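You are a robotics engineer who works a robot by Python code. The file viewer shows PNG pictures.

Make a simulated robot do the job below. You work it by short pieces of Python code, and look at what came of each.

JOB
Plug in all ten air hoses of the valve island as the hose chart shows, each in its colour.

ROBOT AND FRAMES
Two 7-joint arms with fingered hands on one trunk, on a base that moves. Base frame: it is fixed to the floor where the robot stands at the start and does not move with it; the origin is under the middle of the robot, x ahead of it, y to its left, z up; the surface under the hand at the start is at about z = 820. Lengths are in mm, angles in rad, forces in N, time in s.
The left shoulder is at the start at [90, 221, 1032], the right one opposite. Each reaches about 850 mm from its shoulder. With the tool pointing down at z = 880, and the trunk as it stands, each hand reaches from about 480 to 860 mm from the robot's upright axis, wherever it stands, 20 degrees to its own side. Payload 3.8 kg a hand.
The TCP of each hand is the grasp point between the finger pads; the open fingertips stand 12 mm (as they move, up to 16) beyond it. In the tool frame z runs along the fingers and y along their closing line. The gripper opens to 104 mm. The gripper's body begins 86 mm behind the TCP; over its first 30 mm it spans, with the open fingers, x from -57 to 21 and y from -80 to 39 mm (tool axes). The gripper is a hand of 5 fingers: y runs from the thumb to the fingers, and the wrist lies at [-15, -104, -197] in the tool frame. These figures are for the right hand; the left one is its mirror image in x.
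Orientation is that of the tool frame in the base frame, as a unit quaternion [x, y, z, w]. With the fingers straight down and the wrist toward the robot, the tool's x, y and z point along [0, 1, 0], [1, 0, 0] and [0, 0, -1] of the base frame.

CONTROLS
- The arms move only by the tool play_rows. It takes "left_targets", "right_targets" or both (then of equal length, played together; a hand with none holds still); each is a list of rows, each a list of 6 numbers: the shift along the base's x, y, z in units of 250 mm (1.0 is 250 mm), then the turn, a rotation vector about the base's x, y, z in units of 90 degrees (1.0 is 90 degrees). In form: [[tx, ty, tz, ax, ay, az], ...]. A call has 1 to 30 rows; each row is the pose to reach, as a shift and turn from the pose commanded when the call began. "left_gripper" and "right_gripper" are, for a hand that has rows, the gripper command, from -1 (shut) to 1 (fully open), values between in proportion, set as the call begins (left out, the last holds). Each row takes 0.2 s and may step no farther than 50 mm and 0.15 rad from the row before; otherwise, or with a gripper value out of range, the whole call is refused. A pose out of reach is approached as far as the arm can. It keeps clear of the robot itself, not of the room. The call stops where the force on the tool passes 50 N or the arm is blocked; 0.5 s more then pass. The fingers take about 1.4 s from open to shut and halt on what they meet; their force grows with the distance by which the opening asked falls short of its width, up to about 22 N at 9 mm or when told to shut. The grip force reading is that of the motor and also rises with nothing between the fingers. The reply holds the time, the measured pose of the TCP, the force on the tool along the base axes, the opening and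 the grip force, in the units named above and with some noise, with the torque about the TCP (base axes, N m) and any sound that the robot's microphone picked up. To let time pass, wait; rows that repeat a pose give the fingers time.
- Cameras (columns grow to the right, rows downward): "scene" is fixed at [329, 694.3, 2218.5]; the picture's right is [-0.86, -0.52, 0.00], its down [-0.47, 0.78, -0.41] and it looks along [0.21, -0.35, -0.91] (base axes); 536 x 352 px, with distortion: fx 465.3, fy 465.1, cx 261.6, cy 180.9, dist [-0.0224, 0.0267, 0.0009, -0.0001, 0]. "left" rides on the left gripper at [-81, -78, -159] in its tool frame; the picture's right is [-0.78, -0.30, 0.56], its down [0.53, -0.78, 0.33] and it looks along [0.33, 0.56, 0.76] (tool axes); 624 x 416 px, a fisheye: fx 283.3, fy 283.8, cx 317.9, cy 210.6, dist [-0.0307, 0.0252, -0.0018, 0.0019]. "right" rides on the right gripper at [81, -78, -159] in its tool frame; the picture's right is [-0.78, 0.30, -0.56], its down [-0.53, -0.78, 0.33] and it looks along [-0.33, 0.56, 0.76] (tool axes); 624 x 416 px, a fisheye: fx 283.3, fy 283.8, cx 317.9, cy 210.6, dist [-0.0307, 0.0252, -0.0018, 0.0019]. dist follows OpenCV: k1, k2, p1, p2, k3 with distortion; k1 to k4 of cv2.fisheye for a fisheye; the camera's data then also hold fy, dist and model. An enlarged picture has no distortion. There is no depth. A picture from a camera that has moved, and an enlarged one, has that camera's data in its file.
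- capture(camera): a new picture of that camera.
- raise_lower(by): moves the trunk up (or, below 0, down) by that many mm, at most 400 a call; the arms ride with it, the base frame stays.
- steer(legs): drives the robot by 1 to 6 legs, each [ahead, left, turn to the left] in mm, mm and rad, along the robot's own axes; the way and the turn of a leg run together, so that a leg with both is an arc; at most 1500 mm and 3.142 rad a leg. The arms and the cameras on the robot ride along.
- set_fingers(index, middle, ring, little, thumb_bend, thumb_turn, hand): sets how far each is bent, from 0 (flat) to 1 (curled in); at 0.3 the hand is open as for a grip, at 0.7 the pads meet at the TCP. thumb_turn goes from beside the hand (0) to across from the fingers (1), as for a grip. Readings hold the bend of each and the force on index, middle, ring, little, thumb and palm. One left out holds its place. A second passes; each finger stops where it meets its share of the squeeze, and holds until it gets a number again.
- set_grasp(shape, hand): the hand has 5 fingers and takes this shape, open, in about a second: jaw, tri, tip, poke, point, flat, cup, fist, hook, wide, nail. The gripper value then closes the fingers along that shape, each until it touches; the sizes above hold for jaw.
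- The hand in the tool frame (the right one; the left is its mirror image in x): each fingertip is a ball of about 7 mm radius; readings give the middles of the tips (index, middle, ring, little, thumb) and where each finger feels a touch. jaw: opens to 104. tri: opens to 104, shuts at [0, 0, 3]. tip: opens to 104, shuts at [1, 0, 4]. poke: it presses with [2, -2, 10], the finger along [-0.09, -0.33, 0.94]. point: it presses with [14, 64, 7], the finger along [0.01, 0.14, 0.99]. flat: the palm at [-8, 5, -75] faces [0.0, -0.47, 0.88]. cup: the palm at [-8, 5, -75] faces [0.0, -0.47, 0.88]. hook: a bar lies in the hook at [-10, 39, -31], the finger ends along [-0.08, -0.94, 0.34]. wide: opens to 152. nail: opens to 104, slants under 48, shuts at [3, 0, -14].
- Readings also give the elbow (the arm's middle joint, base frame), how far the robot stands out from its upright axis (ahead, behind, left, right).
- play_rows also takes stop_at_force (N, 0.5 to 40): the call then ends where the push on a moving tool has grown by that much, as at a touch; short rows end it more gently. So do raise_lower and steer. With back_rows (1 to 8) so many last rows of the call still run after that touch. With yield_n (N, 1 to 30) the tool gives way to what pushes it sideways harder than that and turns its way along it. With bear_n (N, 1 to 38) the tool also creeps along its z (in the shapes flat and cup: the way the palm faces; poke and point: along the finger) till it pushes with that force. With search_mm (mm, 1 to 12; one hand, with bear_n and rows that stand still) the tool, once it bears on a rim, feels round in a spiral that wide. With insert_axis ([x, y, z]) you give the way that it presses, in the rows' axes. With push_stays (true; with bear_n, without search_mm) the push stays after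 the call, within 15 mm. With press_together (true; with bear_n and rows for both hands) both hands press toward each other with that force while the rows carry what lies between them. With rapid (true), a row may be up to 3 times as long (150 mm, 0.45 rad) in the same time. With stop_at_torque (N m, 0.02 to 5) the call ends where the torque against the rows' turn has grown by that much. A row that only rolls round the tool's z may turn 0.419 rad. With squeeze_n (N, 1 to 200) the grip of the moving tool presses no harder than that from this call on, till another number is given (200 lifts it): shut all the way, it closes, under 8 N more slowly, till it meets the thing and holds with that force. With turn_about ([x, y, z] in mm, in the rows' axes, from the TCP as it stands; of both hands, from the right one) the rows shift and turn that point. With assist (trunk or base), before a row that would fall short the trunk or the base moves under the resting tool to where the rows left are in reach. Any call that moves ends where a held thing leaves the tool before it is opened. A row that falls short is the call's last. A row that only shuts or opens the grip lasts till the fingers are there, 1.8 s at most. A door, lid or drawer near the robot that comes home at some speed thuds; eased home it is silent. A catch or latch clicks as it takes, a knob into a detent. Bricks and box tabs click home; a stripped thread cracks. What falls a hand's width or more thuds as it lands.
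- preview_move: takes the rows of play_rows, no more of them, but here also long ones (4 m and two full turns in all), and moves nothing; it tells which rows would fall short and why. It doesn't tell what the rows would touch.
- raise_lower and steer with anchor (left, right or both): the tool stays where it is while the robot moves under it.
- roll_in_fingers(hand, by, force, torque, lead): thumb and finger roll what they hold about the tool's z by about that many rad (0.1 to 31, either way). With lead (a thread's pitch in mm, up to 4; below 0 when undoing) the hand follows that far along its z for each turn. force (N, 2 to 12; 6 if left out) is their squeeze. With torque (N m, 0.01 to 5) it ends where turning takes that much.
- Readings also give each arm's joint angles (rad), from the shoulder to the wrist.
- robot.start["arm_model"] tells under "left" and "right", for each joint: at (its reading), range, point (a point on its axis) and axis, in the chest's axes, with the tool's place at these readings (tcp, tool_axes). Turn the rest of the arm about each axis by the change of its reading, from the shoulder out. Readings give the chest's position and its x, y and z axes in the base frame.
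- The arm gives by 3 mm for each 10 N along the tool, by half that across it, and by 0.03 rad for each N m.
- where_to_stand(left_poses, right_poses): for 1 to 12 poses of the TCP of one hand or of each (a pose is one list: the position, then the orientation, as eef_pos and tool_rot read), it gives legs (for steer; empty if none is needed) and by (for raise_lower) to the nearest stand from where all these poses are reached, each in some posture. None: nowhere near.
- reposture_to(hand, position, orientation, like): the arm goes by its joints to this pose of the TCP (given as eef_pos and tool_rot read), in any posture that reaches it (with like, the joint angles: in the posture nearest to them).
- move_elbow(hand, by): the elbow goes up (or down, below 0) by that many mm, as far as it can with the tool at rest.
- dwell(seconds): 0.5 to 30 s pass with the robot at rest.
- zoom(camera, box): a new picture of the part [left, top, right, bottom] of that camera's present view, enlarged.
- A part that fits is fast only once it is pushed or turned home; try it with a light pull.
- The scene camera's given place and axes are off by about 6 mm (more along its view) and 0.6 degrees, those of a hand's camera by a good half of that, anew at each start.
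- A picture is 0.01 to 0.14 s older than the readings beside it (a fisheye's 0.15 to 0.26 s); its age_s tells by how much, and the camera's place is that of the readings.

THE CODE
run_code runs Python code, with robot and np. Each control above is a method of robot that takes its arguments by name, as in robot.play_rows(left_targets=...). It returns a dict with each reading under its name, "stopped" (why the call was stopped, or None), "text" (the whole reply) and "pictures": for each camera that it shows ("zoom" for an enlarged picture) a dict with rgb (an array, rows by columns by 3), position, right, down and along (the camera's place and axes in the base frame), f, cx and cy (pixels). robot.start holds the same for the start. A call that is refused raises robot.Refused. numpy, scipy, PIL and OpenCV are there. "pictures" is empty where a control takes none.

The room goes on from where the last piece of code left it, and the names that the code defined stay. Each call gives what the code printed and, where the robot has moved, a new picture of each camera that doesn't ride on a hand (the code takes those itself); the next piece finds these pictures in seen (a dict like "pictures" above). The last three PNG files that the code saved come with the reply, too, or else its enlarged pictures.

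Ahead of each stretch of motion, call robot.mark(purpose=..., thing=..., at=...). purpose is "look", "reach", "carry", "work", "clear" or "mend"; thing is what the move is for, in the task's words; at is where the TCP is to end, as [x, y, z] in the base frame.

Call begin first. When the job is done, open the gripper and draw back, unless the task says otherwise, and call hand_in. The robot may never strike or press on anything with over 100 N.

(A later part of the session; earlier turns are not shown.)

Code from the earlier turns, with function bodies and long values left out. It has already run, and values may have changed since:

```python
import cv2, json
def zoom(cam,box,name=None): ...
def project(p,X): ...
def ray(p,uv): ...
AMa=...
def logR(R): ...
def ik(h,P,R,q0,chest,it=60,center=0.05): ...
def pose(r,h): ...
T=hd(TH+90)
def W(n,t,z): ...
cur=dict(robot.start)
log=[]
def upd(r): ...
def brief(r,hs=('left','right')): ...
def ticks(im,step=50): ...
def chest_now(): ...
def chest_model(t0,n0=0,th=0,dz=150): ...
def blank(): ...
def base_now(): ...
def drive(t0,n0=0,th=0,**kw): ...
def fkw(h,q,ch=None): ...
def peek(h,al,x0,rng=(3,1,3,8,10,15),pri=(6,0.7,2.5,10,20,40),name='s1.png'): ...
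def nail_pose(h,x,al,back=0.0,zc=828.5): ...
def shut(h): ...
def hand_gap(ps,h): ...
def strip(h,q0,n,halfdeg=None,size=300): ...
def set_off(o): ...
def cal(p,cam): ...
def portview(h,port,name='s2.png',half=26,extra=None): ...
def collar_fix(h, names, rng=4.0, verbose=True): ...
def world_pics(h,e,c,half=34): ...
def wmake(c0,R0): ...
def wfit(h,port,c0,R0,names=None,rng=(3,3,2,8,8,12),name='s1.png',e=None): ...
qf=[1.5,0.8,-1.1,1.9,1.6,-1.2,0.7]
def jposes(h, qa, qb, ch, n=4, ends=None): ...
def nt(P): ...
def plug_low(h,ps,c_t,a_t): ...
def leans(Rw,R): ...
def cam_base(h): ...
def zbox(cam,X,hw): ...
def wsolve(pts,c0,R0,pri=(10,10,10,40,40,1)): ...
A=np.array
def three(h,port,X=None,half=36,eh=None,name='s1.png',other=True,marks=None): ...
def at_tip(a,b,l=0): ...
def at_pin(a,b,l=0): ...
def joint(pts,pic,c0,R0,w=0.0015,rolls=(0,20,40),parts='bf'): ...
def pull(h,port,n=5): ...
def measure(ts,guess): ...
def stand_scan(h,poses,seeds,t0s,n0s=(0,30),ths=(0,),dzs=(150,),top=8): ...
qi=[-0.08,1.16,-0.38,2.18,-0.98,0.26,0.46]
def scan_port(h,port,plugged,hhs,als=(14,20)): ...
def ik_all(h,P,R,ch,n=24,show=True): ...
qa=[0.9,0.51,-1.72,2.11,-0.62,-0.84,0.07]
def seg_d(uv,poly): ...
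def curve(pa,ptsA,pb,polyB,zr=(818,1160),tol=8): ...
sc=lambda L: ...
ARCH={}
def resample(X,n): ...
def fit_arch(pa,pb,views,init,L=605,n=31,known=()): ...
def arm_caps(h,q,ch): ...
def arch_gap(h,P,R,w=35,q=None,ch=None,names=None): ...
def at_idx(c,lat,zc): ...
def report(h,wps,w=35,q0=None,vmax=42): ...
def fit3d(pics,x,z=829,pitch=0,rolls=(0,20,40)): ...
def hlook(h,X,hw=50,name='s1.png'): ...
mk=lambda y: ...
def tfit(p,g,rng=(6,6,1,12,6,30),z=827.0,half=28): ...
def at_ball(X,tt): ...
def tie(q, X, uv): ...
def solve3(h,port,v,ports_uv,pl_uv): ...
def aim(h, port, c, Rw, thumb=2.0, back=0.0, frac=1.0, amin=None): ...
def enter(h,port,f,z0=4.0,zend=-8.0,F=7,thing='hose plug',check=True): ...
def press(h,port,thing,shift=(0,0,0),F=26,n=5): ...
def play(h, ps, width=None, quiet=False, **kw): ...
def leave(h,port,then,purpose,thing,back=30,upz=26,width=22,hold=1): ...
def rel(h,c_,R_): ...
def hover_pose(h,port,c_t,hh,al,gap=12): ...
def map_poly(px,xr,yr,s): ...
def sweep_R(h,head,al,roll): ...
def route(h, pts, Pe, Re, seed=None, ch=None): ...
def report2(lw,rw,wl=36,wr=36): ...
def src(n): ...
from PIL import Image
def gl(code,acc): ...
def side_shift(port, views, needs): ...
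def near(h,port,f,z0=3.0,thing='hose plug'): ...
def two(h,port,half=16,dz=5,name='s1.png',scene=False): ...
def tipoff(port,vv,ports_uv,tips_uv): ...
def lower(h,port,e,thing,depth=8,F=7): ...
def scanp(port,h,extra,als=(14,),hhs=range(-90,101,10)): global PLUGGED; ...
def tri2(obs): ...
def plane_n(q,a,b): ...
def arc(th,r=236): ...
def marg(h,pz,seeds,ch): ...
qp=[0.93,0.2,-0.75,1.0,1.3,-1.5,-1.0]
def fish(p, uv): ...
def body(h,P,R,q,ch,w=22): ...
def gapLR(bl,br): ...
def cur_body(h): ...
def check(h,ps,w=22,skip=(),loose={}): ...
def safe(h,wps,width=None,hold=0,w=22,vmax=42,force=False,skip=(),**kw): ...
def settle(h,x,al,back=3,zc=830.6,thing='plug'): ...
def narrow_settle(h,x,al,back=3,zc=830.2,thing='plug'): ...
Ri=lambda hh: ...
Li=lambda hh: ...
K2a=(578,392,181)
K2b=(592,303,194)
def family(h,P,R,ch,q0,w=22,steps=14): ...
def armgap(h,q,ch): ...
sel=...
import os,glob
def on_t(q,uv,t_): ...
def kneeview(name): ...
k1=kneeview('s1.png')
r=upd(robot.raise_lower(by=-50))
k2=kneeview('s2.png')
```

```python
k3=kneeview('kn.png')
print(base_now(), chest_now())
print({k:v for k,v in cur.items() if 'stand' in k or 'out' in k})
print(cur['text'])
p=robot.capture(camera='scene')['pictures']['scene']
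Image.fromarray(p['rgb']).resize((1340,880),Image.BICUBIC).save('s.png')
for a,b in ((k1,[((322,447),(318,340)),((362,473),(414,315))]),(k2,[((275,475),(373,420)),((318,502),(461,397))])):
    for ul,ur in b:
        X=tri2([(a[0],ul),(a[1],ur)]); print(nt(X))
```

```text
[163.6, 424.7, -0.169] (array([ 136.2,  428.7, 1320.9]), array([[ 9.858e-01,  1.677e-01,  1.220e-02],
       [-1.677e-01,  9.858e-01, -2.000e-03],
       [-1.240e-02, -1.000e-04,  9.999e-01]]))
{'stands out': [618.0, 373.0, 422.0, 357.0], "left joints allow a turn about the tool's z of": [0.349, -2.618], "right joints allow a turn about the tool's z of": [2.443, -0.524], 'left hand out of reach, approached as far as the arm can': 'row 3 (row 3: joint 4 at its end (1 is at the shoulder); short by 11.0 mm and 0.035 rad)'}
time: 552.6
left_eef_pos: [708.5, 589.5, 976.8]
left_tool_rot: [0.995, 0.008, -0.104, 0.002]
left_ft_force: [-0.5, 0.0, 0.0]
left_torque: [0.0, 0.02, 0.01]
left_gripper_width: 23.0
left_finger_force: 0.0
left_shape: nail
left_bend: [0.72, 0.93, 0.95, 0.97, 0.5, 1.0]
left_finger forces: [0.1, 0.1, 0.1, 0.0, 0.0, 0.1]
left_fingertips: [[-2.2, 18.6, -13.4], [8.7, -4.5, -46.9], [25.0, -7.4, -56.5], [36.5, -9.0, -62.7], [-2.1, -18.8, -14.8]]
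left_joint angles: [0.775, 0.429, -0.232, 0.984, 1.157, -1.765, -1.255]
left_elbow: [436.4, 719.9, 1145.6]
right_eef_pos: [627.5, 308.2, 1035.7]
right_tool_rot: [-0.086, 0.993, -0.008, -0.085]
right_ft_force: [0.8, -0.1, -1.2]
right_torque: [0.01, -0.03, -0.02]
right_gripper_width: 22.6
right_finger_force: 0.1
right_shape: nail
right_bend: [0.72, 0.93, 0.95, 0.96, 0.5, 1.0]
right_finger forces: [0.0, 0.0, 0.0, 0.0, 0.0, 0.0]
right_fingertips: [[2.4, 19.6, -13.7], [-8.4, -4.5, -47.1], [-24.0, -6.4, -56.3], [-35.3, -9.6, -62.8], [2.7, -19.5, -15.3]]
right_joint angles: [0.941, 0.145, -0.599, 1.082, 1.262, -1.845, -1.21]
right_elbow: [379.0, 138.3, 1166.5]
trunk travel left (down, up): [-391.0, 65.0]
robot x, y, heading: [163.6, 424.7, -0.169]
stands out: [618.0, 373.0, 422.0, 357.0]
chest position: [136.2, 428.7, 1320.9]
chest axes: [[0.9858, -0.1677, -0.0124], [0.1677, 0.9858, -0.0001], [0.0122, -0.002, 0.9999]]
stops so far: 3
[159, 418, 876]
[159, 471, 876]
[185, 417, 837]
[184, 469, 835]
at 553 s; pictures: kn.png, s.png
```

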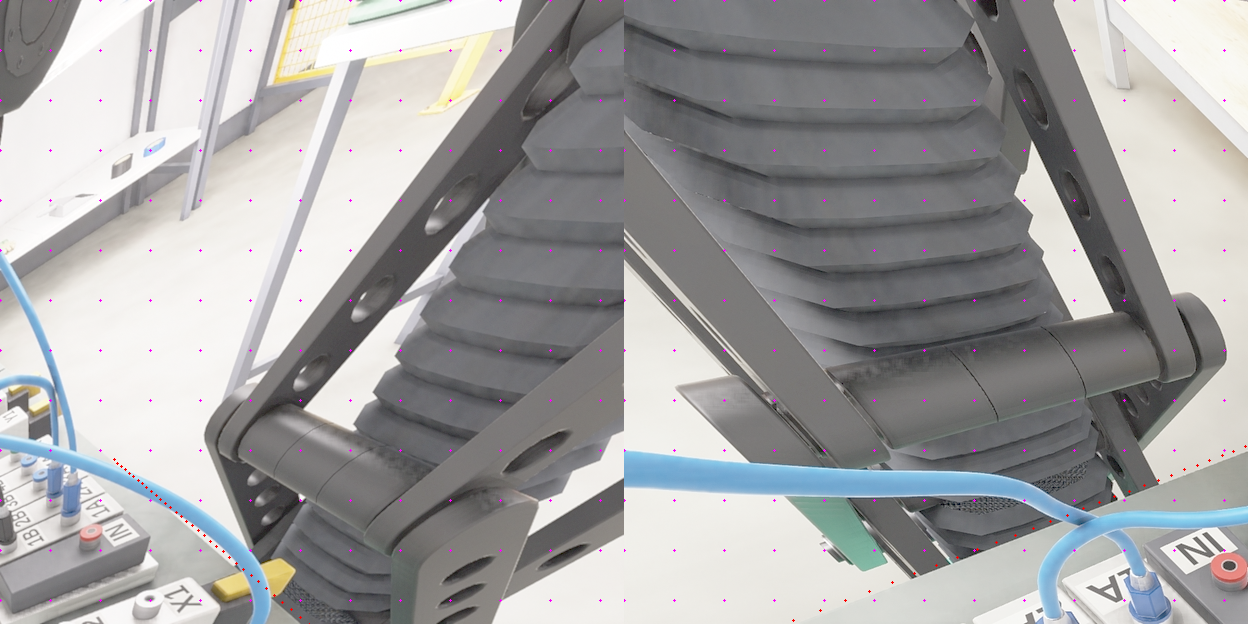

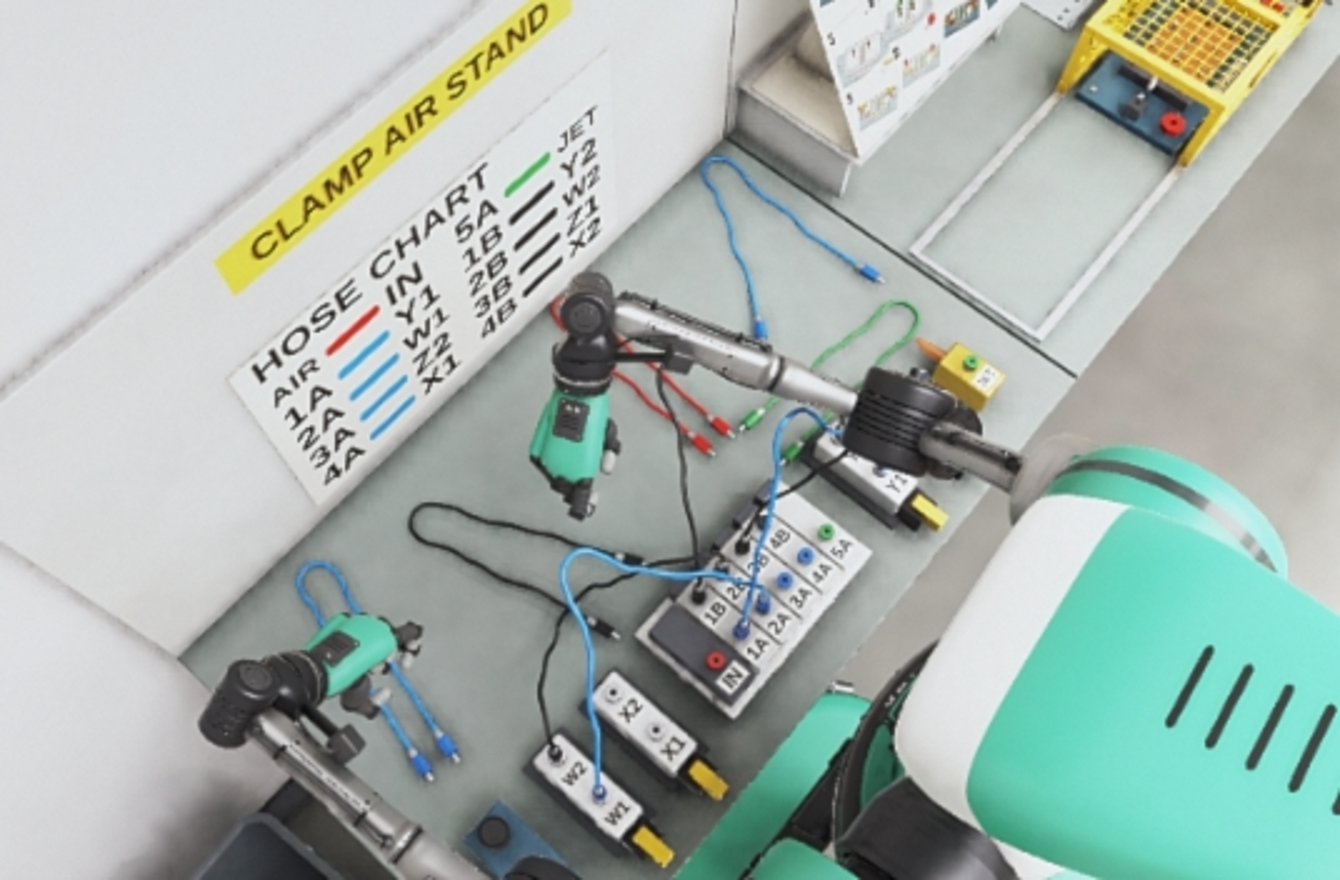

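```python
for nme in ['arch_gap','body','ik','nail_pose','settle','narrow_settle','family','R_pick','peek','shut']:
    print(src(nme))
print(K2a,K2b,qf,qp,qa,qi)
print({k:v.shape for k,v in ARCH.items()})
blank()
```

```text
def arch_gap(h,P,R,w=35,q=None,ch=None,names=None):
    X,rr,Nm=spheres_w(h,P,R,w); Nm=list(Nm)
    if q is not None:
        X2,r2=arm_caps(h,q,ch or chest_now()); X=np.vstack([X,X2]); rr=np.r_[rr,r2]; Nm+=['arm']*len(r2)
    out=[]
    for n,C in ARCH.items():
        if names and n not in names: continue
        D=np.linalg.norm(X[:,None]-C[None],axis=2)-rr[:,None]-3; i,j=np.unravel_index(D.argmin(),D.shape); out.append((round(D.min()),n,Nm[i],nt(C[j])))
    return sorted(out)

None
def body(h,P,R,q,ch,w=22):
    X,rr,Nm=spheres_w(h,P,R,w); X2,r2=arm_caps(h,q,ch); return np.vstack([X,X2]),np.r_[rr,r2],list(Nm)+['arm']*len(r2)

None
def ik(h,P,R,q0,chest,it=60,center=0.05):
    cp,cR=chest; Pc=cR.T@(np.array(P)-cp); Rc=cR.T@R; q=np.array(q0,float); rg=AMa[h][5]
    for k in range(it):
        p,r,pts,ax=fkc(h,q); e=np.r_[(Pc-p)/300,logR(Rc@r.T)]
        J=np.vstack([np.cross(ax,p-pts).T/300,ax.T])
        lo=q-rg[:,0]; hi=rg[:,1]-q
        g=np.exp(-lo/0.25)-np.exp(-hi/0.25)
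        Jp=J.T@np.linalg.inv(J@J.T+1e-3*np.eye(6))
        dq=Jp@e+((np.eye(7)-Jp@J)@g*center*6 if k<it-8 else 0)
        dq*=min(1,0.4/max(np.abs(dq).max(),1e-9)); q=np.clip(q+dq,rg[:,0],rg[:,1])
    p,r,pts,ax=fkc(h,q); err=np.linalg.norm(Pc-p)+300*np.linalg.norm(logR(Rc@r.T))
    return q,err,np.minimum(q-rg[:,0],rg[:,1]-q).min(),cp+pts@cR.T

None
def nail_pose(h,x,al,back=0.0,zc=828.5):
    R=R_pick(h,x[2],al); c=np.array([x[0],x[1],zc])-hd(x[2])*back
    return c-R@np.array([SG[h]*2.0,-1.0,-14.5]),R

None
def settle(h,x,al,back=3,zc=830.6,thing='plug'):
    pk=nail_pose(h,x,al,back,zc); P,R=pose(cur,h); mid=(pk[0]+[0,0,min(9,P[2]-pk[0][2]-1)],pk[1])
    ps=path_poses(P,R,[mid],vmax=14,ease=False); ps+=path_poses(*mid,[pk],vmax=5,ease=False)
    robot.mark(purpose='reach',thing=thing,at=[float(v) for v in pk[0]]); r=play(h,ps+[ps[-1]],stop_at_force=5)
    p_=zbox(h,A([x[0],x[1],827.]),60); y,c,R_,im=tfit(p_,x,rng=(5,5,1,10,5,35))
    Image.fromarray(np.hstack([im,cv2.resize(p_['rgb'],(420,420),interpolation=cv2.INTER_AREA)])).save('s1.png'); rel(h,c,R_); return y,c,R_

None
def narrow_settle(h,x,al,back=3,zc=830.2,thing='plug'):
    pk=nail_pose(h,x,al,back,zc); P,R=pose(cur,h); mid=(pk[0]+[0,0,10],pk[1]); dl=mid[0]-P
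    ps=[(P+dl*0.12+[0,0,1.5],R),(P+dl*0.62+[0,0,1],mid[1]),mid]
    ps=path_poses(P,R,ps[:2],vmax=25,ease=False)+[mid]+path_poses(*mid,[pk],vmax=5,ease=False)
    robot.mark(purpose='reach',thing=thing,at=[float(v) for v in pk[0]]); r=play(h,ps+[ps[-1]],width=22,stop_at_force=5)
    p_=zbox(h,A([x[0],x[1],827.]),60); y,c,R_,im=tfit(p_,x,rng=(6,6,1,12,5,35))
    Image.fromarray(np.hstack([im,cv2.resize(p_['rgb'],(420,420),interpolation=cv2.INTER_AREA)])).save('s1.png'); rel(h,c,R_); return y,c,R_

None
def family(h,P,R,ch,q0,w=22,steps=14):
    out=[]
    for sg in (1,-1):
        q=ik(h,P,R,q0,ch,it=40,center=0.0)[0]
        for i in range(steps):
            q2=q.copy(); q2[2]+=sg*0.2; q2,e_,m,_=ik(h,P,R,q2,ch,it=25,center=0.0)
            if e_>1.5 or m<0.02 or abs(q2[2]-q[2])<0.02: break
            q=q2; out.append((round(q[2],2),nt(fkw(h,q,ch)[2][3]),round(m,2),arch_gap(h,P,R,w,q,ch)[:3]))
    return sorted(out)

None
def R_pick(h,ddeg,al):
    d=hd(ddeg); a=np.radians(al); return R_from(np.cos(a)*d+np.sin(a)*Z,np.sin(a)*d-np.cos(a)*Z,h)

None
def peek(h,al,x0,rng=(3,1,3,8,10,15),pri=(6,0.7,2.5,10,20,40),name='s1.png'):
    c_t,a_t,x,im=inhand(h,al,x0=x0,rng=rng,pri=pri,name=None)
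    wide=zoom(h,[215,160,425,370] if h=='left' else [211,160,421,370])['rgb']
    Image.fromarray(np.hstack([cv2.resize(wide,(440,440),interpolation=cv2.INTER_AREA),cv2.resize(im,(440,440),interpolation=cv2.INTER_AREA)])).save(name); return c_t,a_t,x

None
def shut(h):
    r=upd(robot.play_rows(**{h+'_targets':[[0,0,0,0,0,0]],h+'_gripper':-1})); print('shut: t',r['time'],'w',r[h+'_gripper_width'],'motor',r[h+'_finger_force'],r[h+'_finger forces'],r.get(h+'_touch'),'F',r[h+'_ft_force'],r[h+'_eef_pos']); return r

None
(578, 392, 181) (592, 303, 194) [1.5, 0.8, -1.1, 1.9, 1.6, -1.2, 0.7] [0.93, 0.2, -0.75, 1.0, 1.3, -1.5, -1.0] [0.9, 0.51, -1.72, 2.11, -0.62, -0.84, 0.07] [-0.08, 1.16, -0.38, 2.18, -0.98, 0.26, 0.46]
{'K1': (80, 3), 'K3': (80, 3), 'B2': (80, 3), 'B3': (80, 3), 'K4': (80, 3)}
at 553 s; pictures: b.png
```

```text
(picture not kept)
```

```python
for n0 in (50,65,80):
  for dz in (160,190,220):
    ch=chest_model(446,n0,0,dz)
    out=[]
    for al in (14,22):
        pr=nail_pose('right',K2b,al,3,830.2); pl=nail_pose('left',K2a,al+2,3,830.2)
        fr=family('right',*pr,ch,A(cur['right_joint angles']),steps=9); fl=family('left',*pl,ch,A(cur['left_joint angles']),steps=9)
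        def best(f):
            if not f: return None
            ff=[(min([g[0] for g in x[3] if g[2]=='arm']+[99]),x[0],x[2],[(g[0],g[1],g[2]) for g in x[3]]) for x in f]
            return max(ff)
        print(n0,dz,al,'R',best(fr),'\n          L',best(fl))
blank()
```

```text
50 160 14 R (1, np.float64(0.03), np.float64(0.06), [(-16, 'K3', 'cam'), (-7, 'K1', 'idx'), (1, 'K4', 'arm')]) 
          L (99, np.float64(-0.67), np.float64(0.58), [(-13, 'K1', 'thumb'), (29, 'B2', 'cam'), (103, 'K3', 'palm')])
50 160 22 R (8, np.float64(-0.43), np.float64(0.19), [(-10, 'K3', 'cam'), (-6, 'K1', 'idx'), (8, 'B3', 'arm')]) 
          L (99, np.float64(-0.75), np.float64(0.56), [(-16, 'K1', 'thumb'), (40, 'B2', 'cam'), (110, 'K3', 'idx')])
50 190 14 R (12, np.float64(-0.33), np.float64(0.29), [(-16, 'K3', 'cam'), (-7, 'K1', 'idx'), (12, 'B3', 'arm')]) 
          L (99, np.float64(-0.71), np.float64(0.65), [(-13, 'K1', 'thumb'), (29, 'B2', 'cam'), (103, 'K3', 'palm')])
50 190 22 R None 
          L (99, np.float64(-0.88), np.float64(0.65), [(-16, 'K1', 'thumb'), (40, 'B2', 'cam'), (110, 'K3', 'idx')])
50 220 14 R None 
          L (99, np.float64(-0.83), np.float64(0.7), [(-13, 'K1', 'thumb'), (29, 'B2', 'cam'), (103, 'K3', 'palm')])
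50 220 22 R None 
          L (99, np.float64(-1.02), np.float64(0.67), [(-16, 'K1', 'thumb'), (40, 'B2', 'cam'), (110, 'K3', 'idx')])
65 160 14 R (-17, np.float64(-1.09), np.float64(0.43), [(-17, 'K3', 'arm'), (-15, 'B3', 'arm'), (-10, 'K4', 'arm')]) 
          L (99, np.float64(-0.65), np.float64(0.58), [(-13, 'K1', 'thumb'), (29, 'B2', 'cam'), (103, 'K3', 'palm')])
65 160 22 R (-13, np.float64(0.04), np.float64(0.03), [(-13, 'K3', 'arm'), (-6, 'K1', 'idx'), (4, 'K4', 'arm')]) 
          L (99, np.float64(-0.73), np.float64(0.55), [(-16, 'K1', 'thumb'), (40, 'B2', 'cam'), (110, 'K3', 'idx')])
65 190 14 R (9, np.float64(-0.02), np.float64(0.16), [(-16, 'K3', 'cam'), (-7, 'K1', 'idx'), (9, 'B3', 'arm')]) 
          L (99, np.float64(-0.69), np.float64(0.64), [(-13, 'K1', 'thumb'), (29, 'B2', 'cam'), (103, 'K3', 'palm')])
65 190 22 R None 
          L (99, np.float64(-0.78), np.float64(0.61), [(-16, 'K1', 'thumb'), (40, 'B2', 'cam'), (110, 'K3', 'idx')])
65 220 14 R None 
          L (99, np.float64(-0.73), np.float64(0.7), [(-13, 'K1', 'thumb'), (29, 'B2', 'cam'), (103, 'K3', 'palm')])
65 220 22 R None 
          L (99, np.float64(-0.91), np.float64(0.69), [(-16, 'K1', 'thumb'), (40, 'B2', 'cam'), (110, 'K3', 'idx')])
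80 160 14 R (-21, np.float64(-0.99), np.float64(0.39), [(-21, 'K3', 'arm'), (-15, 'B3', 'arm'), (-7, 'K1', 'idx')]) 
          L (99, np.float64(-0.58), np.float64(0.53), [(-13, 'K1', 'thumb'), (29, 'B2', 'cam'), (103, 'K3', 'palm')])
80 160 22 R (-22, np.float64(-1.12), np.float64(0.34), [(-22, 'K4', 'arm'), (-20, 'K3', 'arm'), (-16, 'B3', 'arm')]) 
          L (99, np.float64(-0.64), np.float64(0.5), [(-16, 'K1', 'thumb'), (40, 'B2', 'cam'), (110, 'K3', 'idx')])
80 190 14 R (5, np.float64(0.0), np.float64(0.1), [(-16, 'K3', 'cam'), (-7, 'K1', 'idx'), (5, 'K4', 'arm')]) 
          L (99, np.float64(-0.68), np.float64(0.64), [(-13, 'K1', 'thumb'), (29, 'B2', 'cam'), (103, 'K3', 'palm')])
80 190 22 R (7, np.float64(-0.27), np.float64(0.18), [(-10, 'K3', 'cam'), (-6, 'K1', 'idx'), (7, 'K4', 'arm')]) 
          L (99, np.float64(-0.68), np.float64(0.56), [(-16, 'K1', 'thumb'), (40, 'B2', 'cam'), (110, 'K3', 'idx')])
80 220 14 R (11, np.float64(-0.34), np.float64(0.32), [(-16, 'K3', 'cam'), (-7, 'K1', 'idx'), (11, 'K4', 'arm')]) 
          L (99, np.float64(-0.72), np.float64(0.7), [(-13, 'K1', 'thumb'), (29, 'B2', 'cam'), (103, 'K3', 'palm')])
80 220 22 R None 
          L (99, np.float64(-0.81), np.float64(0.66), [(-16, 'K1', 'thumb'), (40, 'B2', 'cam'), (110, 'K3', 'idx')])
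at 553 s; pictures: b.png
```

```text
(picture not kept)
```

```python
def armdesc(h,P,R,q,ch,ups=(0,25,50,75,100,130)):
    worst={}
    for u in ups:
        q,e_,m,_=ik(h,P+[0,0,u],R,q,ch,it=15,center=0.0)
        X,rr=arm_caps(h,q,ch)
        for n,Cc in ARCH.items():
            D=(np.linalg.norm(X[:,None]-Cc[None],axis=2)-rr[:,None]-3).min()
            worst[n]=min(worst.get(n,1e9),round(D))
    return sorted((v,k) for k,v in worst.items())[:3]
def fam2(h,P,R,ch,q0,steps=10):
    out=[]
    q00,e_,m,_=ik(h,P,R,q0,ch,it=60,center=0.0)
    if e_>1.5: return [('no',round(e_))]
    for sg in (1,-1):
        q=q00.copy()
        for i in range(steps):
            q2=q.copy(); q2[2]+=sg*0.3; q2,e_,m,_=ik(h,P,R,q2,ch,it=25,center=0.0)
            if e_>1.5 or m<0.02 or abs(q2[2]-q[2])<0.02: break
            q=q2; out.append((round(float(q[2]),2),round(float(q[3]),2),round(float(m),2),nt(fkw(h,q,ch)[2][3]),armdesc(h,P,R,q,ch)))
    return sorted(out)
pr=nail_pose('right',K2b,16,3,830.2)
for t0,n0,dz in ((446,65,190),(530,65,190),(600,55,170),(600,55,190),(660,25,150)):
    ch=chest_model(t0,n0,0,dz); print('---',t0,n0,dz)
    for x in fam2('right',*pr,ch,A(cur['right_joint angles'])): print('  ',x)
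blank()
```

```text
--- 446 65 190
   (-2.09, 0.59, 0.28, [367, 223, 1154], [(-31, 'B3'), (-8, 'K4'), (4, 'K3')])
   (-1.96, 0.59, 0.42, [365, 219, 1147], [(-30, 'B3'), (-16, 'K4'), (3, 'K3')])
   (-1.82, 0.59, 0.53, [362, 216, 1139], [(-27, 'B3'), (-26, 'K4'), (2, 'K3')])
   (-1.68, 0.59, 0.54, [359, 215, 1131], [(-35, 'K4'), (-26, 'B3'), (0, 'K3')])
   (-1.54, 0.59, 0.54, [355, 215, 1123], [(-44, 'K4'), (-29, 'B3'), (-2, 'K3')])
   (-1.4, 0.59, 0.51, [352, 215, 1115], [(-42, 'K4'), (-27, 'B3'), (-3, 'K3')])
   (-1.26, 0.59, 0.47, [348, 218, 1107], [(-41, 'K4'), (-25, 'B3'), (-4, 'K3')])
   (-1.12, 0.59, 0.43, [344, 221, 1100], [(-38, 'K4'), (-22, 'B3'), (-6, 'K3')])
   (-0.98, 0.59, 0.39, [340, 225, 1094], [(-37, 'K4'), (-25, 'B3'), (-6, 'K3')])
   (-0.84, 0.59, 0.35, [337, 231, 1088], [(-38, 'K4'), (-15, 'B3'), (-7, 'K3')])
   (-0.57, 0.59, 0.28, [330, 244, 1079], [(-21, 'K4'), (-7, 'K3'), (8, 'B3')])
   (-0.43, 0.59, 0.25, [328, 251, 1076], [(-15, 'K4'), (-6, 'K3'), (14, 'B3')])
   (-0.3, 0.59, 0.22, [325, 259, 1074], [(-12, 'K4'), (-6, 'K3'), (17, 'B3')])
   (-0.17, 0.59, 0.2, [323, 267, 1073], [(-9, 'K4'), (-5, 'K3'), (11, 'B3')])
   (-0.05, 0.59, 0.18, [322, 276, 1073], [(-5, 'K4'), (-3, 'K3'), (3, 'B3')])
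   (0.08, 0.59, 0.16, [321, 284, 1074], [(-6, 'B3'), (-1, 'K3'), (1, 'K4')])
   (0.21, 0.59, 0.15, [320, 291, 1076], [(-15, 'B3'), (0, 'K3'), (15, 'K4')])
   (0.34, 0.59, 0.11, [320, 299, 1079], [(-28, 'B3'), (1, 'K3'), (29, 'K4')])
   (0.47, 0.59, 0.07, [320, 306, 1083], [(-29, 'B3'), (3, 'K3'), (35, 'K4')])
   (0.61, 0.59, 0.04, [321, 313, 1088], [(-31, 'B3'), (5, 'K3'), (41, 'K4')])
--- 530 65 190
   (-2.1, 0.72, 0.31, [364, 249, 1164], [(-24, 'B3'), (10, 'K3'), (19, 'K4')])
   (-1.96, 0.72, 0.45, [360, 244, 1155], [(-22, 'B3'), (8, 'K3'), (8, 'K4')])
   (-1.82, 0.72, 0.58, [356, 241, 1145], [(-22, 'B3'), (-3, 'K4'), (6, 'K3')])
   (-1.67, 0.72, 0.54, [352, 239, 1135], [(-27, 'B3'), (-13, 'K4'), (5, 'K3')])
   (-1.52, 0.72, 0.5, [347, 239, 1125], [(-24, 'B3'), (-20, 'K4'), (3, 'K3')])
   (-1.38, 0.72, 0.46, [343, 240, 1114], [(-25, 'B3'), (-25, 'K4'), (1, 'K3')])
   (-1.23, 0.72, 0.41, [338, 243, 1104], [(-29, 'K4'), (-25, 'B3'), (-1, 'K3')])
   (-1.08, 0.72, 0.37, [334, 248, 1095], [(-30, 'K4'), (-18, 'B3'), (-3, 'K3')])
   (-0.94, 0.72, 0.32, [330, 253, 1086], [(-25, 'K4'), (-6, 'B3'), (-4, 'K3')])
   (-0.8, 0.72, 0.27, [326, 260, 1078], [(-14, 'K4'), (-5, 'K3'), (6, 'B3')])
   (-0.53, 0.72, 0.19, [320, 277, 1066], [(-4, 'K3'), (-1, 'K4'), (7, 'B3')])
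   (-0.4, 0.72, 0.15, [317, 287, 1061], [(-5, 'K3'), (0, 'K4'), (2, 'B3')])
   (-0.28, 0.72, 0.12, [316, 297, 1058], [(-6, 'K3'), (-4, 'B3'), (0, 'K4')])
   (-0.16, 0.72, 0.09, [314, 307, 1056], [(-11, 'B3'), (-6, 'K3'), (0, 'K4')])
   (-0.04, 0.72, 0.07, [314, 317, 1055], [(-17, 'B3'), (-5, 'K3'), (1, 'K4')])
   (0.07, 0.72, 0.05, [313, 327, 1056], [(-24, 'B3'), (-4, 'K3'), (1, 'K4')])
   (0.19, 0.72, 0.03, [314, 337, 1057], [(-30, 'B3'), (-4, 'K3'), (3, 'K4')])
   (0.3, 0.72, 0.02, [314, 346, 1060], [(-30, 'B3'), (-3, 'K3'), (7, 'K4')])
--- 600 55 170
   (-2.12, 0.77, 0.32, [354, 279, 1159], [(-22, 'B3'), (14, 'K3'), (40, 'K4')])
   (-1.97, 0.77, 0.45, [349, 274, 1149], [(-28, 'B3'), (12, 'K3'), (30, 'K4')])
   (-1.82, 0.77, 0.51, [345, 270, 1138], [(-21, 'B3'), (10, 'K3'), (20, 'K4')])
   (-1.66, 0.77, 0.47, [340, 269, 1127], [(-22, 'B3'), (7, 'K3'), (12, 'K4')])
   (-1.51, 0.77, 0.42, [336, 268, 1116], [(-19, 'B3'), (5, 'K3'), (5, 'K4')])
   (-1.35, 0.77, 0.38, [331, 270, 1104], [(-16, 'B3'), (1, 'K4'), (3, 'K3')])
   (-1.2, 0.77, 0.33, [327, 273, 1093], [(-8, 'B3'), (0, 'K4'), (1, 'K3')])
   (-1.05, 0.77, 0.28, [324, 278, 1082], [(-1, 'K3'), (2, 'K4'), (3, 'B3')])
   (-0.9, 0.77, 0.23, [320, 284, 1072], [(-2, 'K3'), (1, 'B3'), (9, 'K4')])
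   (-0.76, 0.77, 0.18, [317, 292, 1063], [(-4, 'K3'), (-2, 'B3'), (15, 'K4')])
   (-0.49, 0.77, 0.09, [313, 310, 1049], [(-10, 'B3'), (-8, 'K3'), (16, 'K4')])
   (-0.36, 0.77, 0.05, [312, 320, 1043], [(-16, 'B3'), (-8, 'K3'), (16, 'K4')])
--- 600 55 190
   (-2.16, 0.56, 0.26, [350, 308, 1158], [(-36, 'B3'), (19, 'K3'), (62, 'K4')])
   (-2.01, 0.56, 0.4, [347, 304, 1152], [(-32, 'B3'), (17, 'K3'), (52, 'K4')])
   (-1.86, 0.56, 0.48, [343, 301, 1145], [(-29, 'B3'), (16, 'K3'), (42, 'K4')])
   (-1.71, 0.56, 0.45, [340, 300, 1137], [(-25, 'B3'), (15, 'K3'), (33, 'K4')])
   (-1.55, 0.56, 0.42, [337, 299, 1130], [(-23, 'B3'), (13, 'K3'), (26, 'K4')])
   (-1.4, 0.56, 0.38, [333, 300, 1122], [(-21, 'B3'), (11, 'K3'), (20, 'K4')])
   (-1.24, 0.56, 0.35, [330, 302, 1115], [(-20, 'B3'), (10, 'K3'), (17, 'K4')])
   (-1.09, 0.56, 0.31, [328, 305, 1108], [(-19, 'B3'), (9, 'K3'), (16, 'K4')])
   (-0.94, 0.56, 0.27, [325, 309, 1101], [(-21, 'B3'), (8, 'K3'), (21, 'K4')])
   (-0.79, 0.56, 0.23, [323, 314, 1095], [(-24, 'B3'), (8, 'K3'), (28, 'K4')])
   (-0.51, 0.56, 0.16, [320, 327, 1085], [(-30, 'B3'), (6, 'K3'), (33, 'K4')])
   (-0.38, 0.56, 0.13, [319, 334, 1081], [(-33, 'B3'), (5, 'K3'), (33, 'K4')])
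   (-0.25, 0.56, 0.11, [318, 341, 1079], [(-29, 'B3'), (5, 'K3'), (33, 'K4')])
   (-0.12, 0.56, 0.08, [318, 348, 1077], [(-27, 'B3'), (4, 'K3'), (34, 'K4')])
   (0.01, 0.56, 0.06, [318, 356, 1076], [(-28, 'B3'), (3, 'K3'), (34, 'K4')])
   (0.13, 0.56, 0.05, [319, 363, 1076], [(-27, 'B3'), (3, 'K3'), (35, 'K4')])
   (0.26, 0.56, 0.04, [320, 370, 1077], [(-27, 'B3'), (3, 'K3'), (37, 'K4')])
   (0.38, 0.56, 0.03, [321, 377, 1079], [(-21, 'B3'), (4, 'K3'), (40, 'B2')])
   (0.5, 0.56, 0.03, [323, 384, 1082], [(2, 'B3'), (4, 'K3'), (40, 'B2')])
   (0.63, 0.56, 0.03, [325, 390, 1085], [(6, 'K3'), (7, 'B3'), (40, 'B2')])
--- 660 25 150
   (-2.19, 0.44, 0.24, [335, 357, 1127], [(-16, 'B3'), (22, 'K3'), (75, 'B2')])
   (-2.04, 0.44, 0.35, [333, 354, 1123], [(-22, 'B3'), (20, 'K3'), (73, 'B2')])
   (-1.88, 0.44, 0.33, [331, 352, 1118], [(-26, 'B3'), (19, 'K3'), (71, 'B2')])
   (-1.72, 0.44, 0.3, [329, 351, 1112], [(-30, 'B3'), (17, 'K3'), (65, 'K4')])
   (-1.56, 0.44, 0.28, [327, 351, 1107], [(-32, 'B3'), (15, 'K3'), (61, 'K4')])
   (-1.4, 0.44, 0.25, [325, 351, 1102], [(-31, 'B3'), (14, 'K3'), (58, 'K4')])
   (-1.25, 0.44, 0.22, [324, 352, 1097], [(-30, 'B3'), (12, 'K3'), (57, 'K4')])
   (-1.09, 0.44, 0.19, [322, 354, 1091], [(-30, 'B3'), (9, 'K3'), (55, 'B2')])
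   (-0.94, 0.44, 0.16, [321, 357, 1087], [(-29, 'B3'), (7, 'K3'), (51, 'B2')])
   (-0.79, 0.44, 0.13, [320, 360, 1082], [(-28, 'B3'), (6, 'K3'), (48, 'B2')])
   (-0.5, 0.44, 0.08, [319, 369, 1075], [(-28, 'B3'), (3, 'K3'), (41, 'B2')])
   (-0.36, 0.44, 0.05, [319, 373, 1073], [(-28, 'B3'), (1, 'K3'), (38, 'B2')])
   (-0.22, 0.44, 0.03, [320, 378, 1071], [(-27, 'B3'), (0, 'K3'), (35, 'B2')])
at 553 s; pictures: b.png
```

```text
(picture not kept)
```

```python
for t_ in (535,545): print(nt(on_t(k3[1],(602,340),t_)))
for t_ in (345,355): print(nt(on_t(k3[0],(205,430),t_)))
cp,cR=chest_now(); print(nt(cp), nt(chest_model(446,90,0,260)[0]), np.degrees(logR(cR.T@chest_model(446,90,0,260)[1])))
for dz in (195,205,215):
    ch=chest_model(446,90,0,dz)
    for al in (12,16,20):
        pr=nail_pose('right',K2b,al,3,830.2); q,e_,m,_=ik('right',*pr,[1.2,0.2,-2.0,0.6,2.3,-1.5,-1.0],ch,it=60,center=0.0)
        print(dz,al,q.round(2),round(e_,1),round(m,2),armdesc('right',*pr,q,ch))
print(AMa['right'][5].round(2))
blank()
```

```text
[242, 535, 909]
[228, 545, 895]
[215, 345, 866]
[222, 355, 873]
[62, 446, 1321] [47, 446, 1318] [ 0.0041043  -3.65814284 -0.04566215]
195 12 [ 1.29  0.31 -1.84  0.94  2.26 -1.21 -1.53] 0.0 0.6 [(-33, 'K4'), (-19, 'B3'), (-6, 'K3')]
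195 16 [ 1.28  0.24 -1.85  0.82  2.29 -1.3  -1.53] 0.0 0.57 [(-27, 'B3'), (-24, 'K4'), (-3, 'K3')]
195 20 [ 1.26  0.16 -1.85  0.68  2.31 -1.4  -1.54] 0.0 0.55 [(-27, 'B3'), (-16, 'K4'), (-1, 'K3')]
205 12 [ 1.26  0.27 -1.84  0.87  2.27 -1.22 -1.57] 0.0 0.59 [(-32, 'K4'), (-26, 'B3'), (-4, 'K3')]
205 16 [ 1.24  0.2  -1.85  0.74  2.29 -1.32 -1.57] 0.0 0.57 [(-27, 'B3'), (-22, 'K4'), (0, 'K3')]
205 20 [ 1.22  0.1  -1.85  0.56  2.31 -1.43 -1.59] 0.0 0.5 [(-29, 'B3'), (-11, 'K4'), (3, 'K3')]
215 12 [ 1.22  0.23 -1.84  0.79  2.28 -1.24 -1.61] 0.0 0.58 [(-31, 'B3'), (-26, 'K4'), (-2, 'K3')]
215 16 [ 1.2   0.14 -1.84  0.63  2.3  -1.34 -1.62] 0.0 0.55 [(-28, 'B3'), (-14, 'K4'), (2, 'K3')]
215 20 [ 1.16  0.   -1.85  0.36  2.32 -1.48 -1.67] 0.0 0.32 [(-24, 'B3'), (-2, 'K4'), (9, 'K3')]
[[-1.15  2.97]
 [-0.4   2.57]
 [-2.57  2.57]
 [ 0.03  2.51]
 [-2.86  2.86]
 [-2.01  2.01]
 [-3.    3.  ]]
at 553 s; pictures: b.png
```

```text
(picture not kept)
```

```python
robot.mark(purpose='reach',thing='black hose (4B-X2)',at=[float(v) for v in nail_pose('right',K2b,16,3,850)[0]])
drive(446,50,anchor='both')
for h in ('left','right'):
    P,R=pose(cur,h)
    print(h,nt(P),nt(A(cur[h+'_elbow'])))
    for d in (0,40,85): print('  ',d,arch_gap(h,P-[0,0,d],R,22)[:3])
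P,R=pose(cur,'right')
for x in family('right',P,R,chest_now(),A(cur['right_joint angles']),steps=10): print(x[:3],[(g[0],g[1],g[2]) for g in x[3]])
blank()
```

```text
t 554.3 stopped None
  left pos [709.3, 590.5, 974.5] F [0.7, -0.4, -0.2] w 23.0 ff [0.0, 0.1, 0.0, 0.0, 0.0, 0.0] q [1.02, 0.34, -0.3, 0.56, 1.1, -1.7, -1.42]
  right pos [627.2, 307.4, 1035.5] F [1.4, -0.9, -0.1] w 22.6 ff [0.0, 0.0, 0.0, 0.1, 0.1, 0.1] q [1.11, 0.05, -0.62, 0.72, 1.24, -1.8, -1.37]
  > stops so far: 3
base n,t,th 46.2 445.7 -0.04
left [600, 702, 974] [311, 756, 1200]
   0 [(133, 'K1', 'idx', [496, 588, 963]), (170, 'B2', 'idx', [508, 523, 1072]), (308, 'K3', 'idx', [444, 389, 997])]
   40 [(124, 'K1', 'idx', [500, 586, 957]), (184, 'B2', 'palm', [496, 532, 1074]), (307, 'K3', 'idx', [434, 395, 978])]
   85 [(124, 'K1', 'idx', [505, 579, 944]), (199, 'B2', 'cam', [416, 592, 1026]), (308, 'K3', 'idx', [432, 396, 940])]
right [566, 409, 1036] [336, 230, 1209]
   0 [(43, 'B2', 'idx', [520, 487, 1052]), (87, 'K3', 'thumb', [533, 312, 998]), (99, 'B3', 'cam', [438, 282, 1155])]
   40 [(36, 'B2', 'idx', [516, 477, 1043]), (70, 'K3', 'thumb', [533, 312, 998]), (86, 'B3', 'cam', [440, 275, 1154])]
   85 [(53, 'B2', 'idx', [507, 470, 1034]), (55, 'K3', 'thumb', [538, 307, 1000]), (57, 'K1', 'idx', [509, 417, 924])]
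(np.float64(-1.53), [350, 192, 1272], np.float64(0.5)) [(43, 'B2', 'idx'), (77, 'K4', 'arm'), (78, 'B3', 'arm')]
(np.float64(-1.43), [349, 193, 1264], np.float64(0.48)) [(43, 'B2', 'idx'), (70, 'K4', 'arm'), (73, 'B3', 'arm')]
(np.float64(-1.34), [348, 194, 1257], np.float64(0.45)) [(43, 'B2', 'idx'), (64, 'K4', 'arm'), (68, 'B3', 'arm')]
(np.float64(-1.25), [346, 196, 1250], np.float64(0.42)) [(43, 'B2', 'idx'), (58, 'K4', 'arm'), (63, 'B3', 'arm')]
(np.float64(-1.15), [344, 199, 1243], np.float64(0.39)) [(43, 'B2', 'idx'), (53, 'K4', 'arm'), (58, 'B3', 'arm')]
(np.float64(-1.06), [343, 202, 1236], np.float64(0.36)) [(43, 'B2', 'idx'), (48, 'K4', 'arm'), (53, 'B3', 'arm')]
(np.float64(-0.97), [341, 206, 1230], np.float64(0.33)) [(43, 'B2', 'idx'), (44, 'K4', 'arm'), (48, 'B3', 'arm')]
(np.float64(-0.88), [339, 211, 1224], np.float64(0.29)) [(41, 'K4', 'arm'), (43, 'B2', 'idx'), (44, 'B3', 'arm')]
(np.float64(-0.79), [338, 216, 1219], np.float64(0.26)) [(39, 'K4', 'arm'), (40, 'B3', 'arm'), (43, 'B2', 'idx')]
(np.float64(-0.7), [336, 221, 1214], np.float64(0.23)) [(36, 'B3', 'arm'), (38, 'K4', 'arm'), (43, 'B2', 'idx')]
(np.float64(-0.53), [332, 233, 1206], np.float64(0.18)) [(30, 'B3', 'arm'), (40, 'K4', 'arm'), (43, 'B2', 'idx')]
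(np.float64(-0.45), [331, 240, 1203], np.float64(0.15)) [(27, 'B3', 'arm'), (43, 'B2', 'idx'), (43, 'K4', 'arm')]
(np.float64(-0.37), [329, 246, 1201], np.float64(0.13)) [(25, 'B3', 'arm'), (43, 'B2', 'idx'), (45, 'K4', 'arm')]
(np.float64(-0.29), [328, 253, 1199], np.float64(0.1)) [(23, 'B3', 'arm'), (43, 'B2', 'idx'), (49, 'K4', 'arm')]
(np.float64(-0.21), [326, 260, 1198], np.float64(0.08)) [(22, 'B3', 'arm'), (43, 'B2', 'idx'), (53, 'K4', 'arm')]
(np.float64(-0.13), [325, 267, 1197], np.float64(0.06)) [(22, 'B3', 'arm'), (43, 'B2', 'idx'), (58, 'K4', 'arm')]
(np.float64(-0.05), [324, 273, 1197], np.float64(0.04)) [(23, 'B3', 'arm'), (43, 'B2', 'idx'), (63, 'K4', 'arm')]
(np.float64(0.03), [323, 280, 1198], np.float64(0.03)) [(24, 'B3', 'arm'), (43, 'B2', 'idx'), (69, 'K4', 'arm')]
at 554 s; pictures: scene, b.png
```

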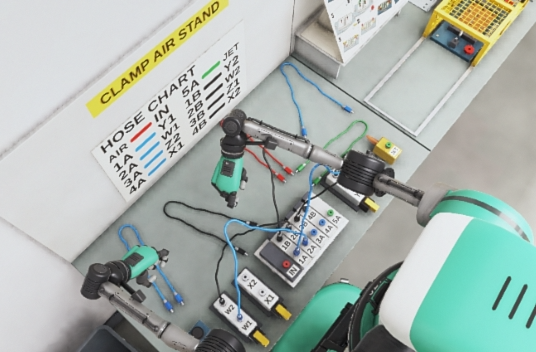

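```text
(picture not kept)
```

```python
brief(upd(robot.move_elbow(hand='right',by=100)))
print(nt(A(cur['right_elbow'])))
brief(upd(robot.raise_lower(by=-85)))
print(nt(A(cur['right_elbow'])),nt(chest_now()[0]),cur['trunk travel left (down, up)'])
for h in ('left','right'):
    P,R=pose(cur,h); print(h,nt(P),arch_gap(h,P,R,22,A(cur[h+'_joint angles']))[:3])
pz=zbox('right',A([592,303,827.]),90); y,c,R_,im=tfit(pz,K2b,rng=(12,12,1,15,5,35)); print(y,c)
k4=zbox('left',W(180,446,830),70)
im2=(255*(k4['rgb']/255.)**0.45).astype(np.uint8).copy()
for t_ in range(250,660,10):
    u,v=project(k4,W(251,t_,820)); cv2.circle(im2,(int(u),int(v)),1,(255,0,0),-1)
Image.fromarray(np.hstack([cv2.resize(im,(624,624)),pz['rgb'],im2])).save('s1.png')
```

```text
t 556.4 stopped None
  left pos [708.8, 590.8, 975.0] F [0.6, 0.8, 0.7] w 23.0 ff [0.2, 0.1, 0.0, 0.0, 0.1, 0.1] q [1.02, 0.35, -0.3, 0.57, 1.1, -1.7, -1.41]
  right pos [628.3, 308.0, 1036.3] F [-0.5, 0.0, 0.3] w 22.6 ff [0.1, 0.0, 0.0, 0.0, 0.0, 0.0] q [1.57, 0.19, -1.94, 0.73, 2.52, -1.4, -1.5]
  > stops so far: 3
[355, 199, 1305]
t 558.1 stopped None
  left pos [708.1, 590.1, 890.9] F [-0.2, 0.3, -0.5] w 23.0 ff [0.1, 0.0, 0.0, 0.0, 0.1, 0.0] q [0.96, 0.33, -0.13, 0.76, 0.98, -1.78, -1.36]
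  right pos [626.3, 307.0, 952.2] F [0.3, 0.8, 0.6] w 22.6 ff [0.0, 0.0, 0.0, 0.0, 0.0, 0.1] q [1.2, 0.19, -0.91, 0.88, 1.55, -1.7, -1.28]
  > stops so far: 3
[347, 189, 1126] [36, 445, 1235] [-306.0, 150.0]
left [599, 701, 891] [(123, 'K1', 'idx', [505, 579, 944]), (138, 'B2', 'arm', [388, 617, 984]), (307, 'K3', 'idx', [432, 396, 940])]
right [566, 408, 952] [(-37, 'K4', 'arm', [358, 193, 1128]), (-27, 'B3', 'arm', [444, 236, 1133]), (52, 'B2', 'idx', [507, 470, 1034])]
[591.1 303.2 827.  194.1   2.7  41.3] score 0.35
[591.11509491 303.19777167 826.96648015 194.1445095    2.68916439
  41.28379585] [591.11509491 303.19777167 826.96648015]
at 558 s; pictures: scene, s1.png
```

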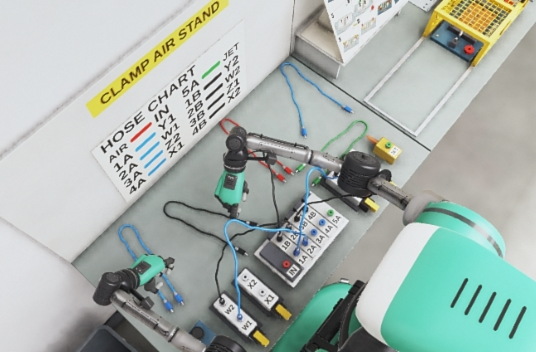

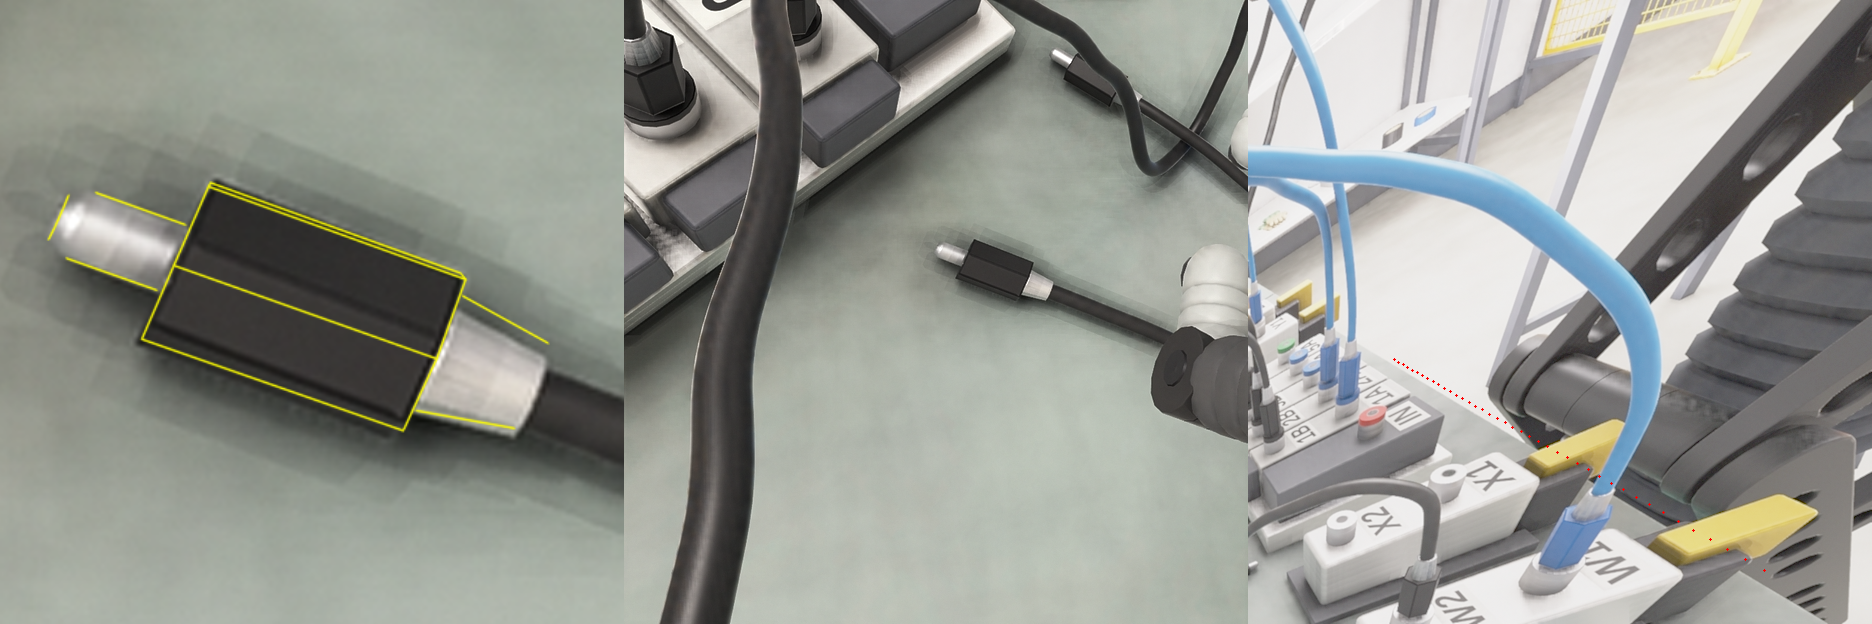

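```python
a=zoom('scene',[255,110,405,260]); b=zbox('left',W(400,220,1060),62); c_=zbox('right',W(400,220,1060),110)
Image.fromarray(np.hstack([cv2.resize(x['rgb'],(620,620)) for x in (a,b,c_)])).save('s1.png')
```

```text
at 558 s; pictures: s1.png
```

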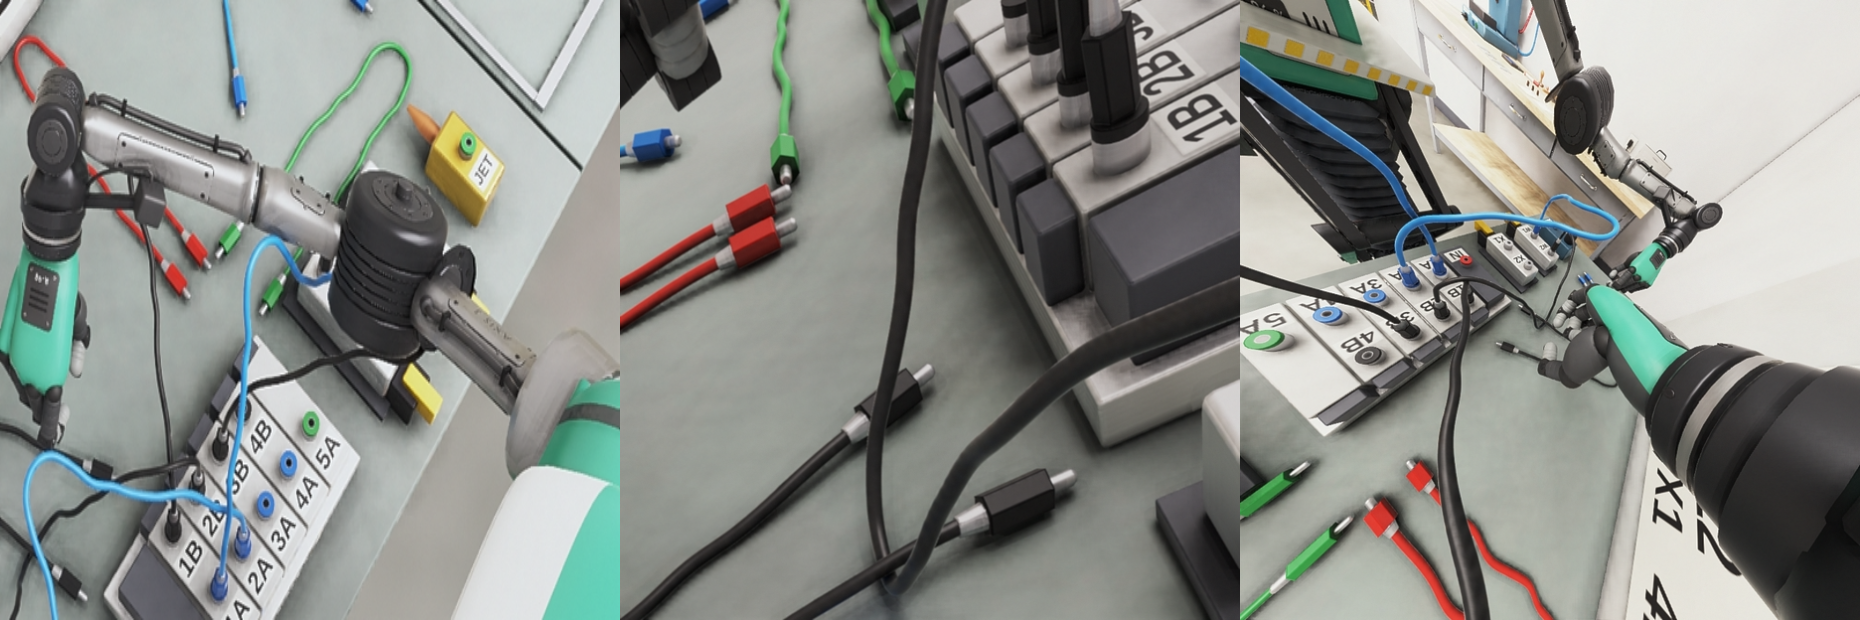

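```python
K2b=(591.1,303.2,194.1)
hv=nail_pose('right',K2b,16,3,830.2+19)
robot.mark(purpose='reach',thing='black hose (4B-X2)',at=[float(v) for v in hv[0]])
brief(upd(robot.move_elbow(hand='right',by=100)))
print(nt(A(cur['right_elbow'])))
r=safe('right',[(hv[0]+[6,-6,45],hv[1]),hv],vmax=32)
print(nt(A(cur['right_elbow'])))
pz=zbox('right',A([591,303,827.]),60); y,c,R_,im=tfit(pz,K2b,rng=(6,6,1,10,5,35)); rel('right',c,R_)
a=zoom('scene',[255,110,405,260])
Image.fromarray(np.hstack([cv2.resize(im,(520,520)),cv2.resize(pz['rgb'],(520,520)),cv2.resize(a['rgb'],(520,520))])).save('s1.png')
```

```text
t 560.2 stopped None
  left pos [709.6, 589.7, 888.8] F [-0.2, 0.2, -0.4] w 23.0 ff [0.0, 0.0, 0.0, 0.1, 0.1, 0.0] q [0.96, 0.33, -0.13, 0.75, 0.98, -1.78, -1.36]
  right pos [626.6, 309.1, 951.1] F [-0.1, -0.1, -0.7] w 22.6 ff [0.1, 0.1, 0.0, 0.1, 0.0, 0.0] q [1.63, 0.26, -1.92, 0.87, 2.48, -1.35, -1.44]
  > stops so far: 3
[366, 173, 1221]
other (198, 'palm', 'idx', 4) | fixed [(21.9, 'table', 'idx', 5), (51.2, 'sol', 'idx', 5), (52.8, 'islbase', 'idx', 5)] | arches [(-26, 'B3', 'arm', [443, 231, 1128], 3), (-22, 'K4', 'arm', [358, 188, 1134], 4)] | 6 rows every row is in reach
t 562.3 stopped None
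  right pos [591.2, 302.6, 834.6] F [-0.3, -0.8, 1.0] w 22.6 ff [0.1, 0.1, 0.0, 0.1, 0.0, 0.0] q [1.35, 0.13, -1.84, 0.6, 2.33, -1.43, -1.59]
  > right joints allow a turn about the tool's z of: [1.222, 0.0]
  > stops so far: 3
[354, 214, 1148]
[591.  301.2 827.2 192.4   1.6  -1.6] score 0.34
index lateral -21.0 along -1.9 z 21.1
thumb lateral 18.0 along -3.3 z 22.9
at 562 s; pictures: scene, s1.png
```

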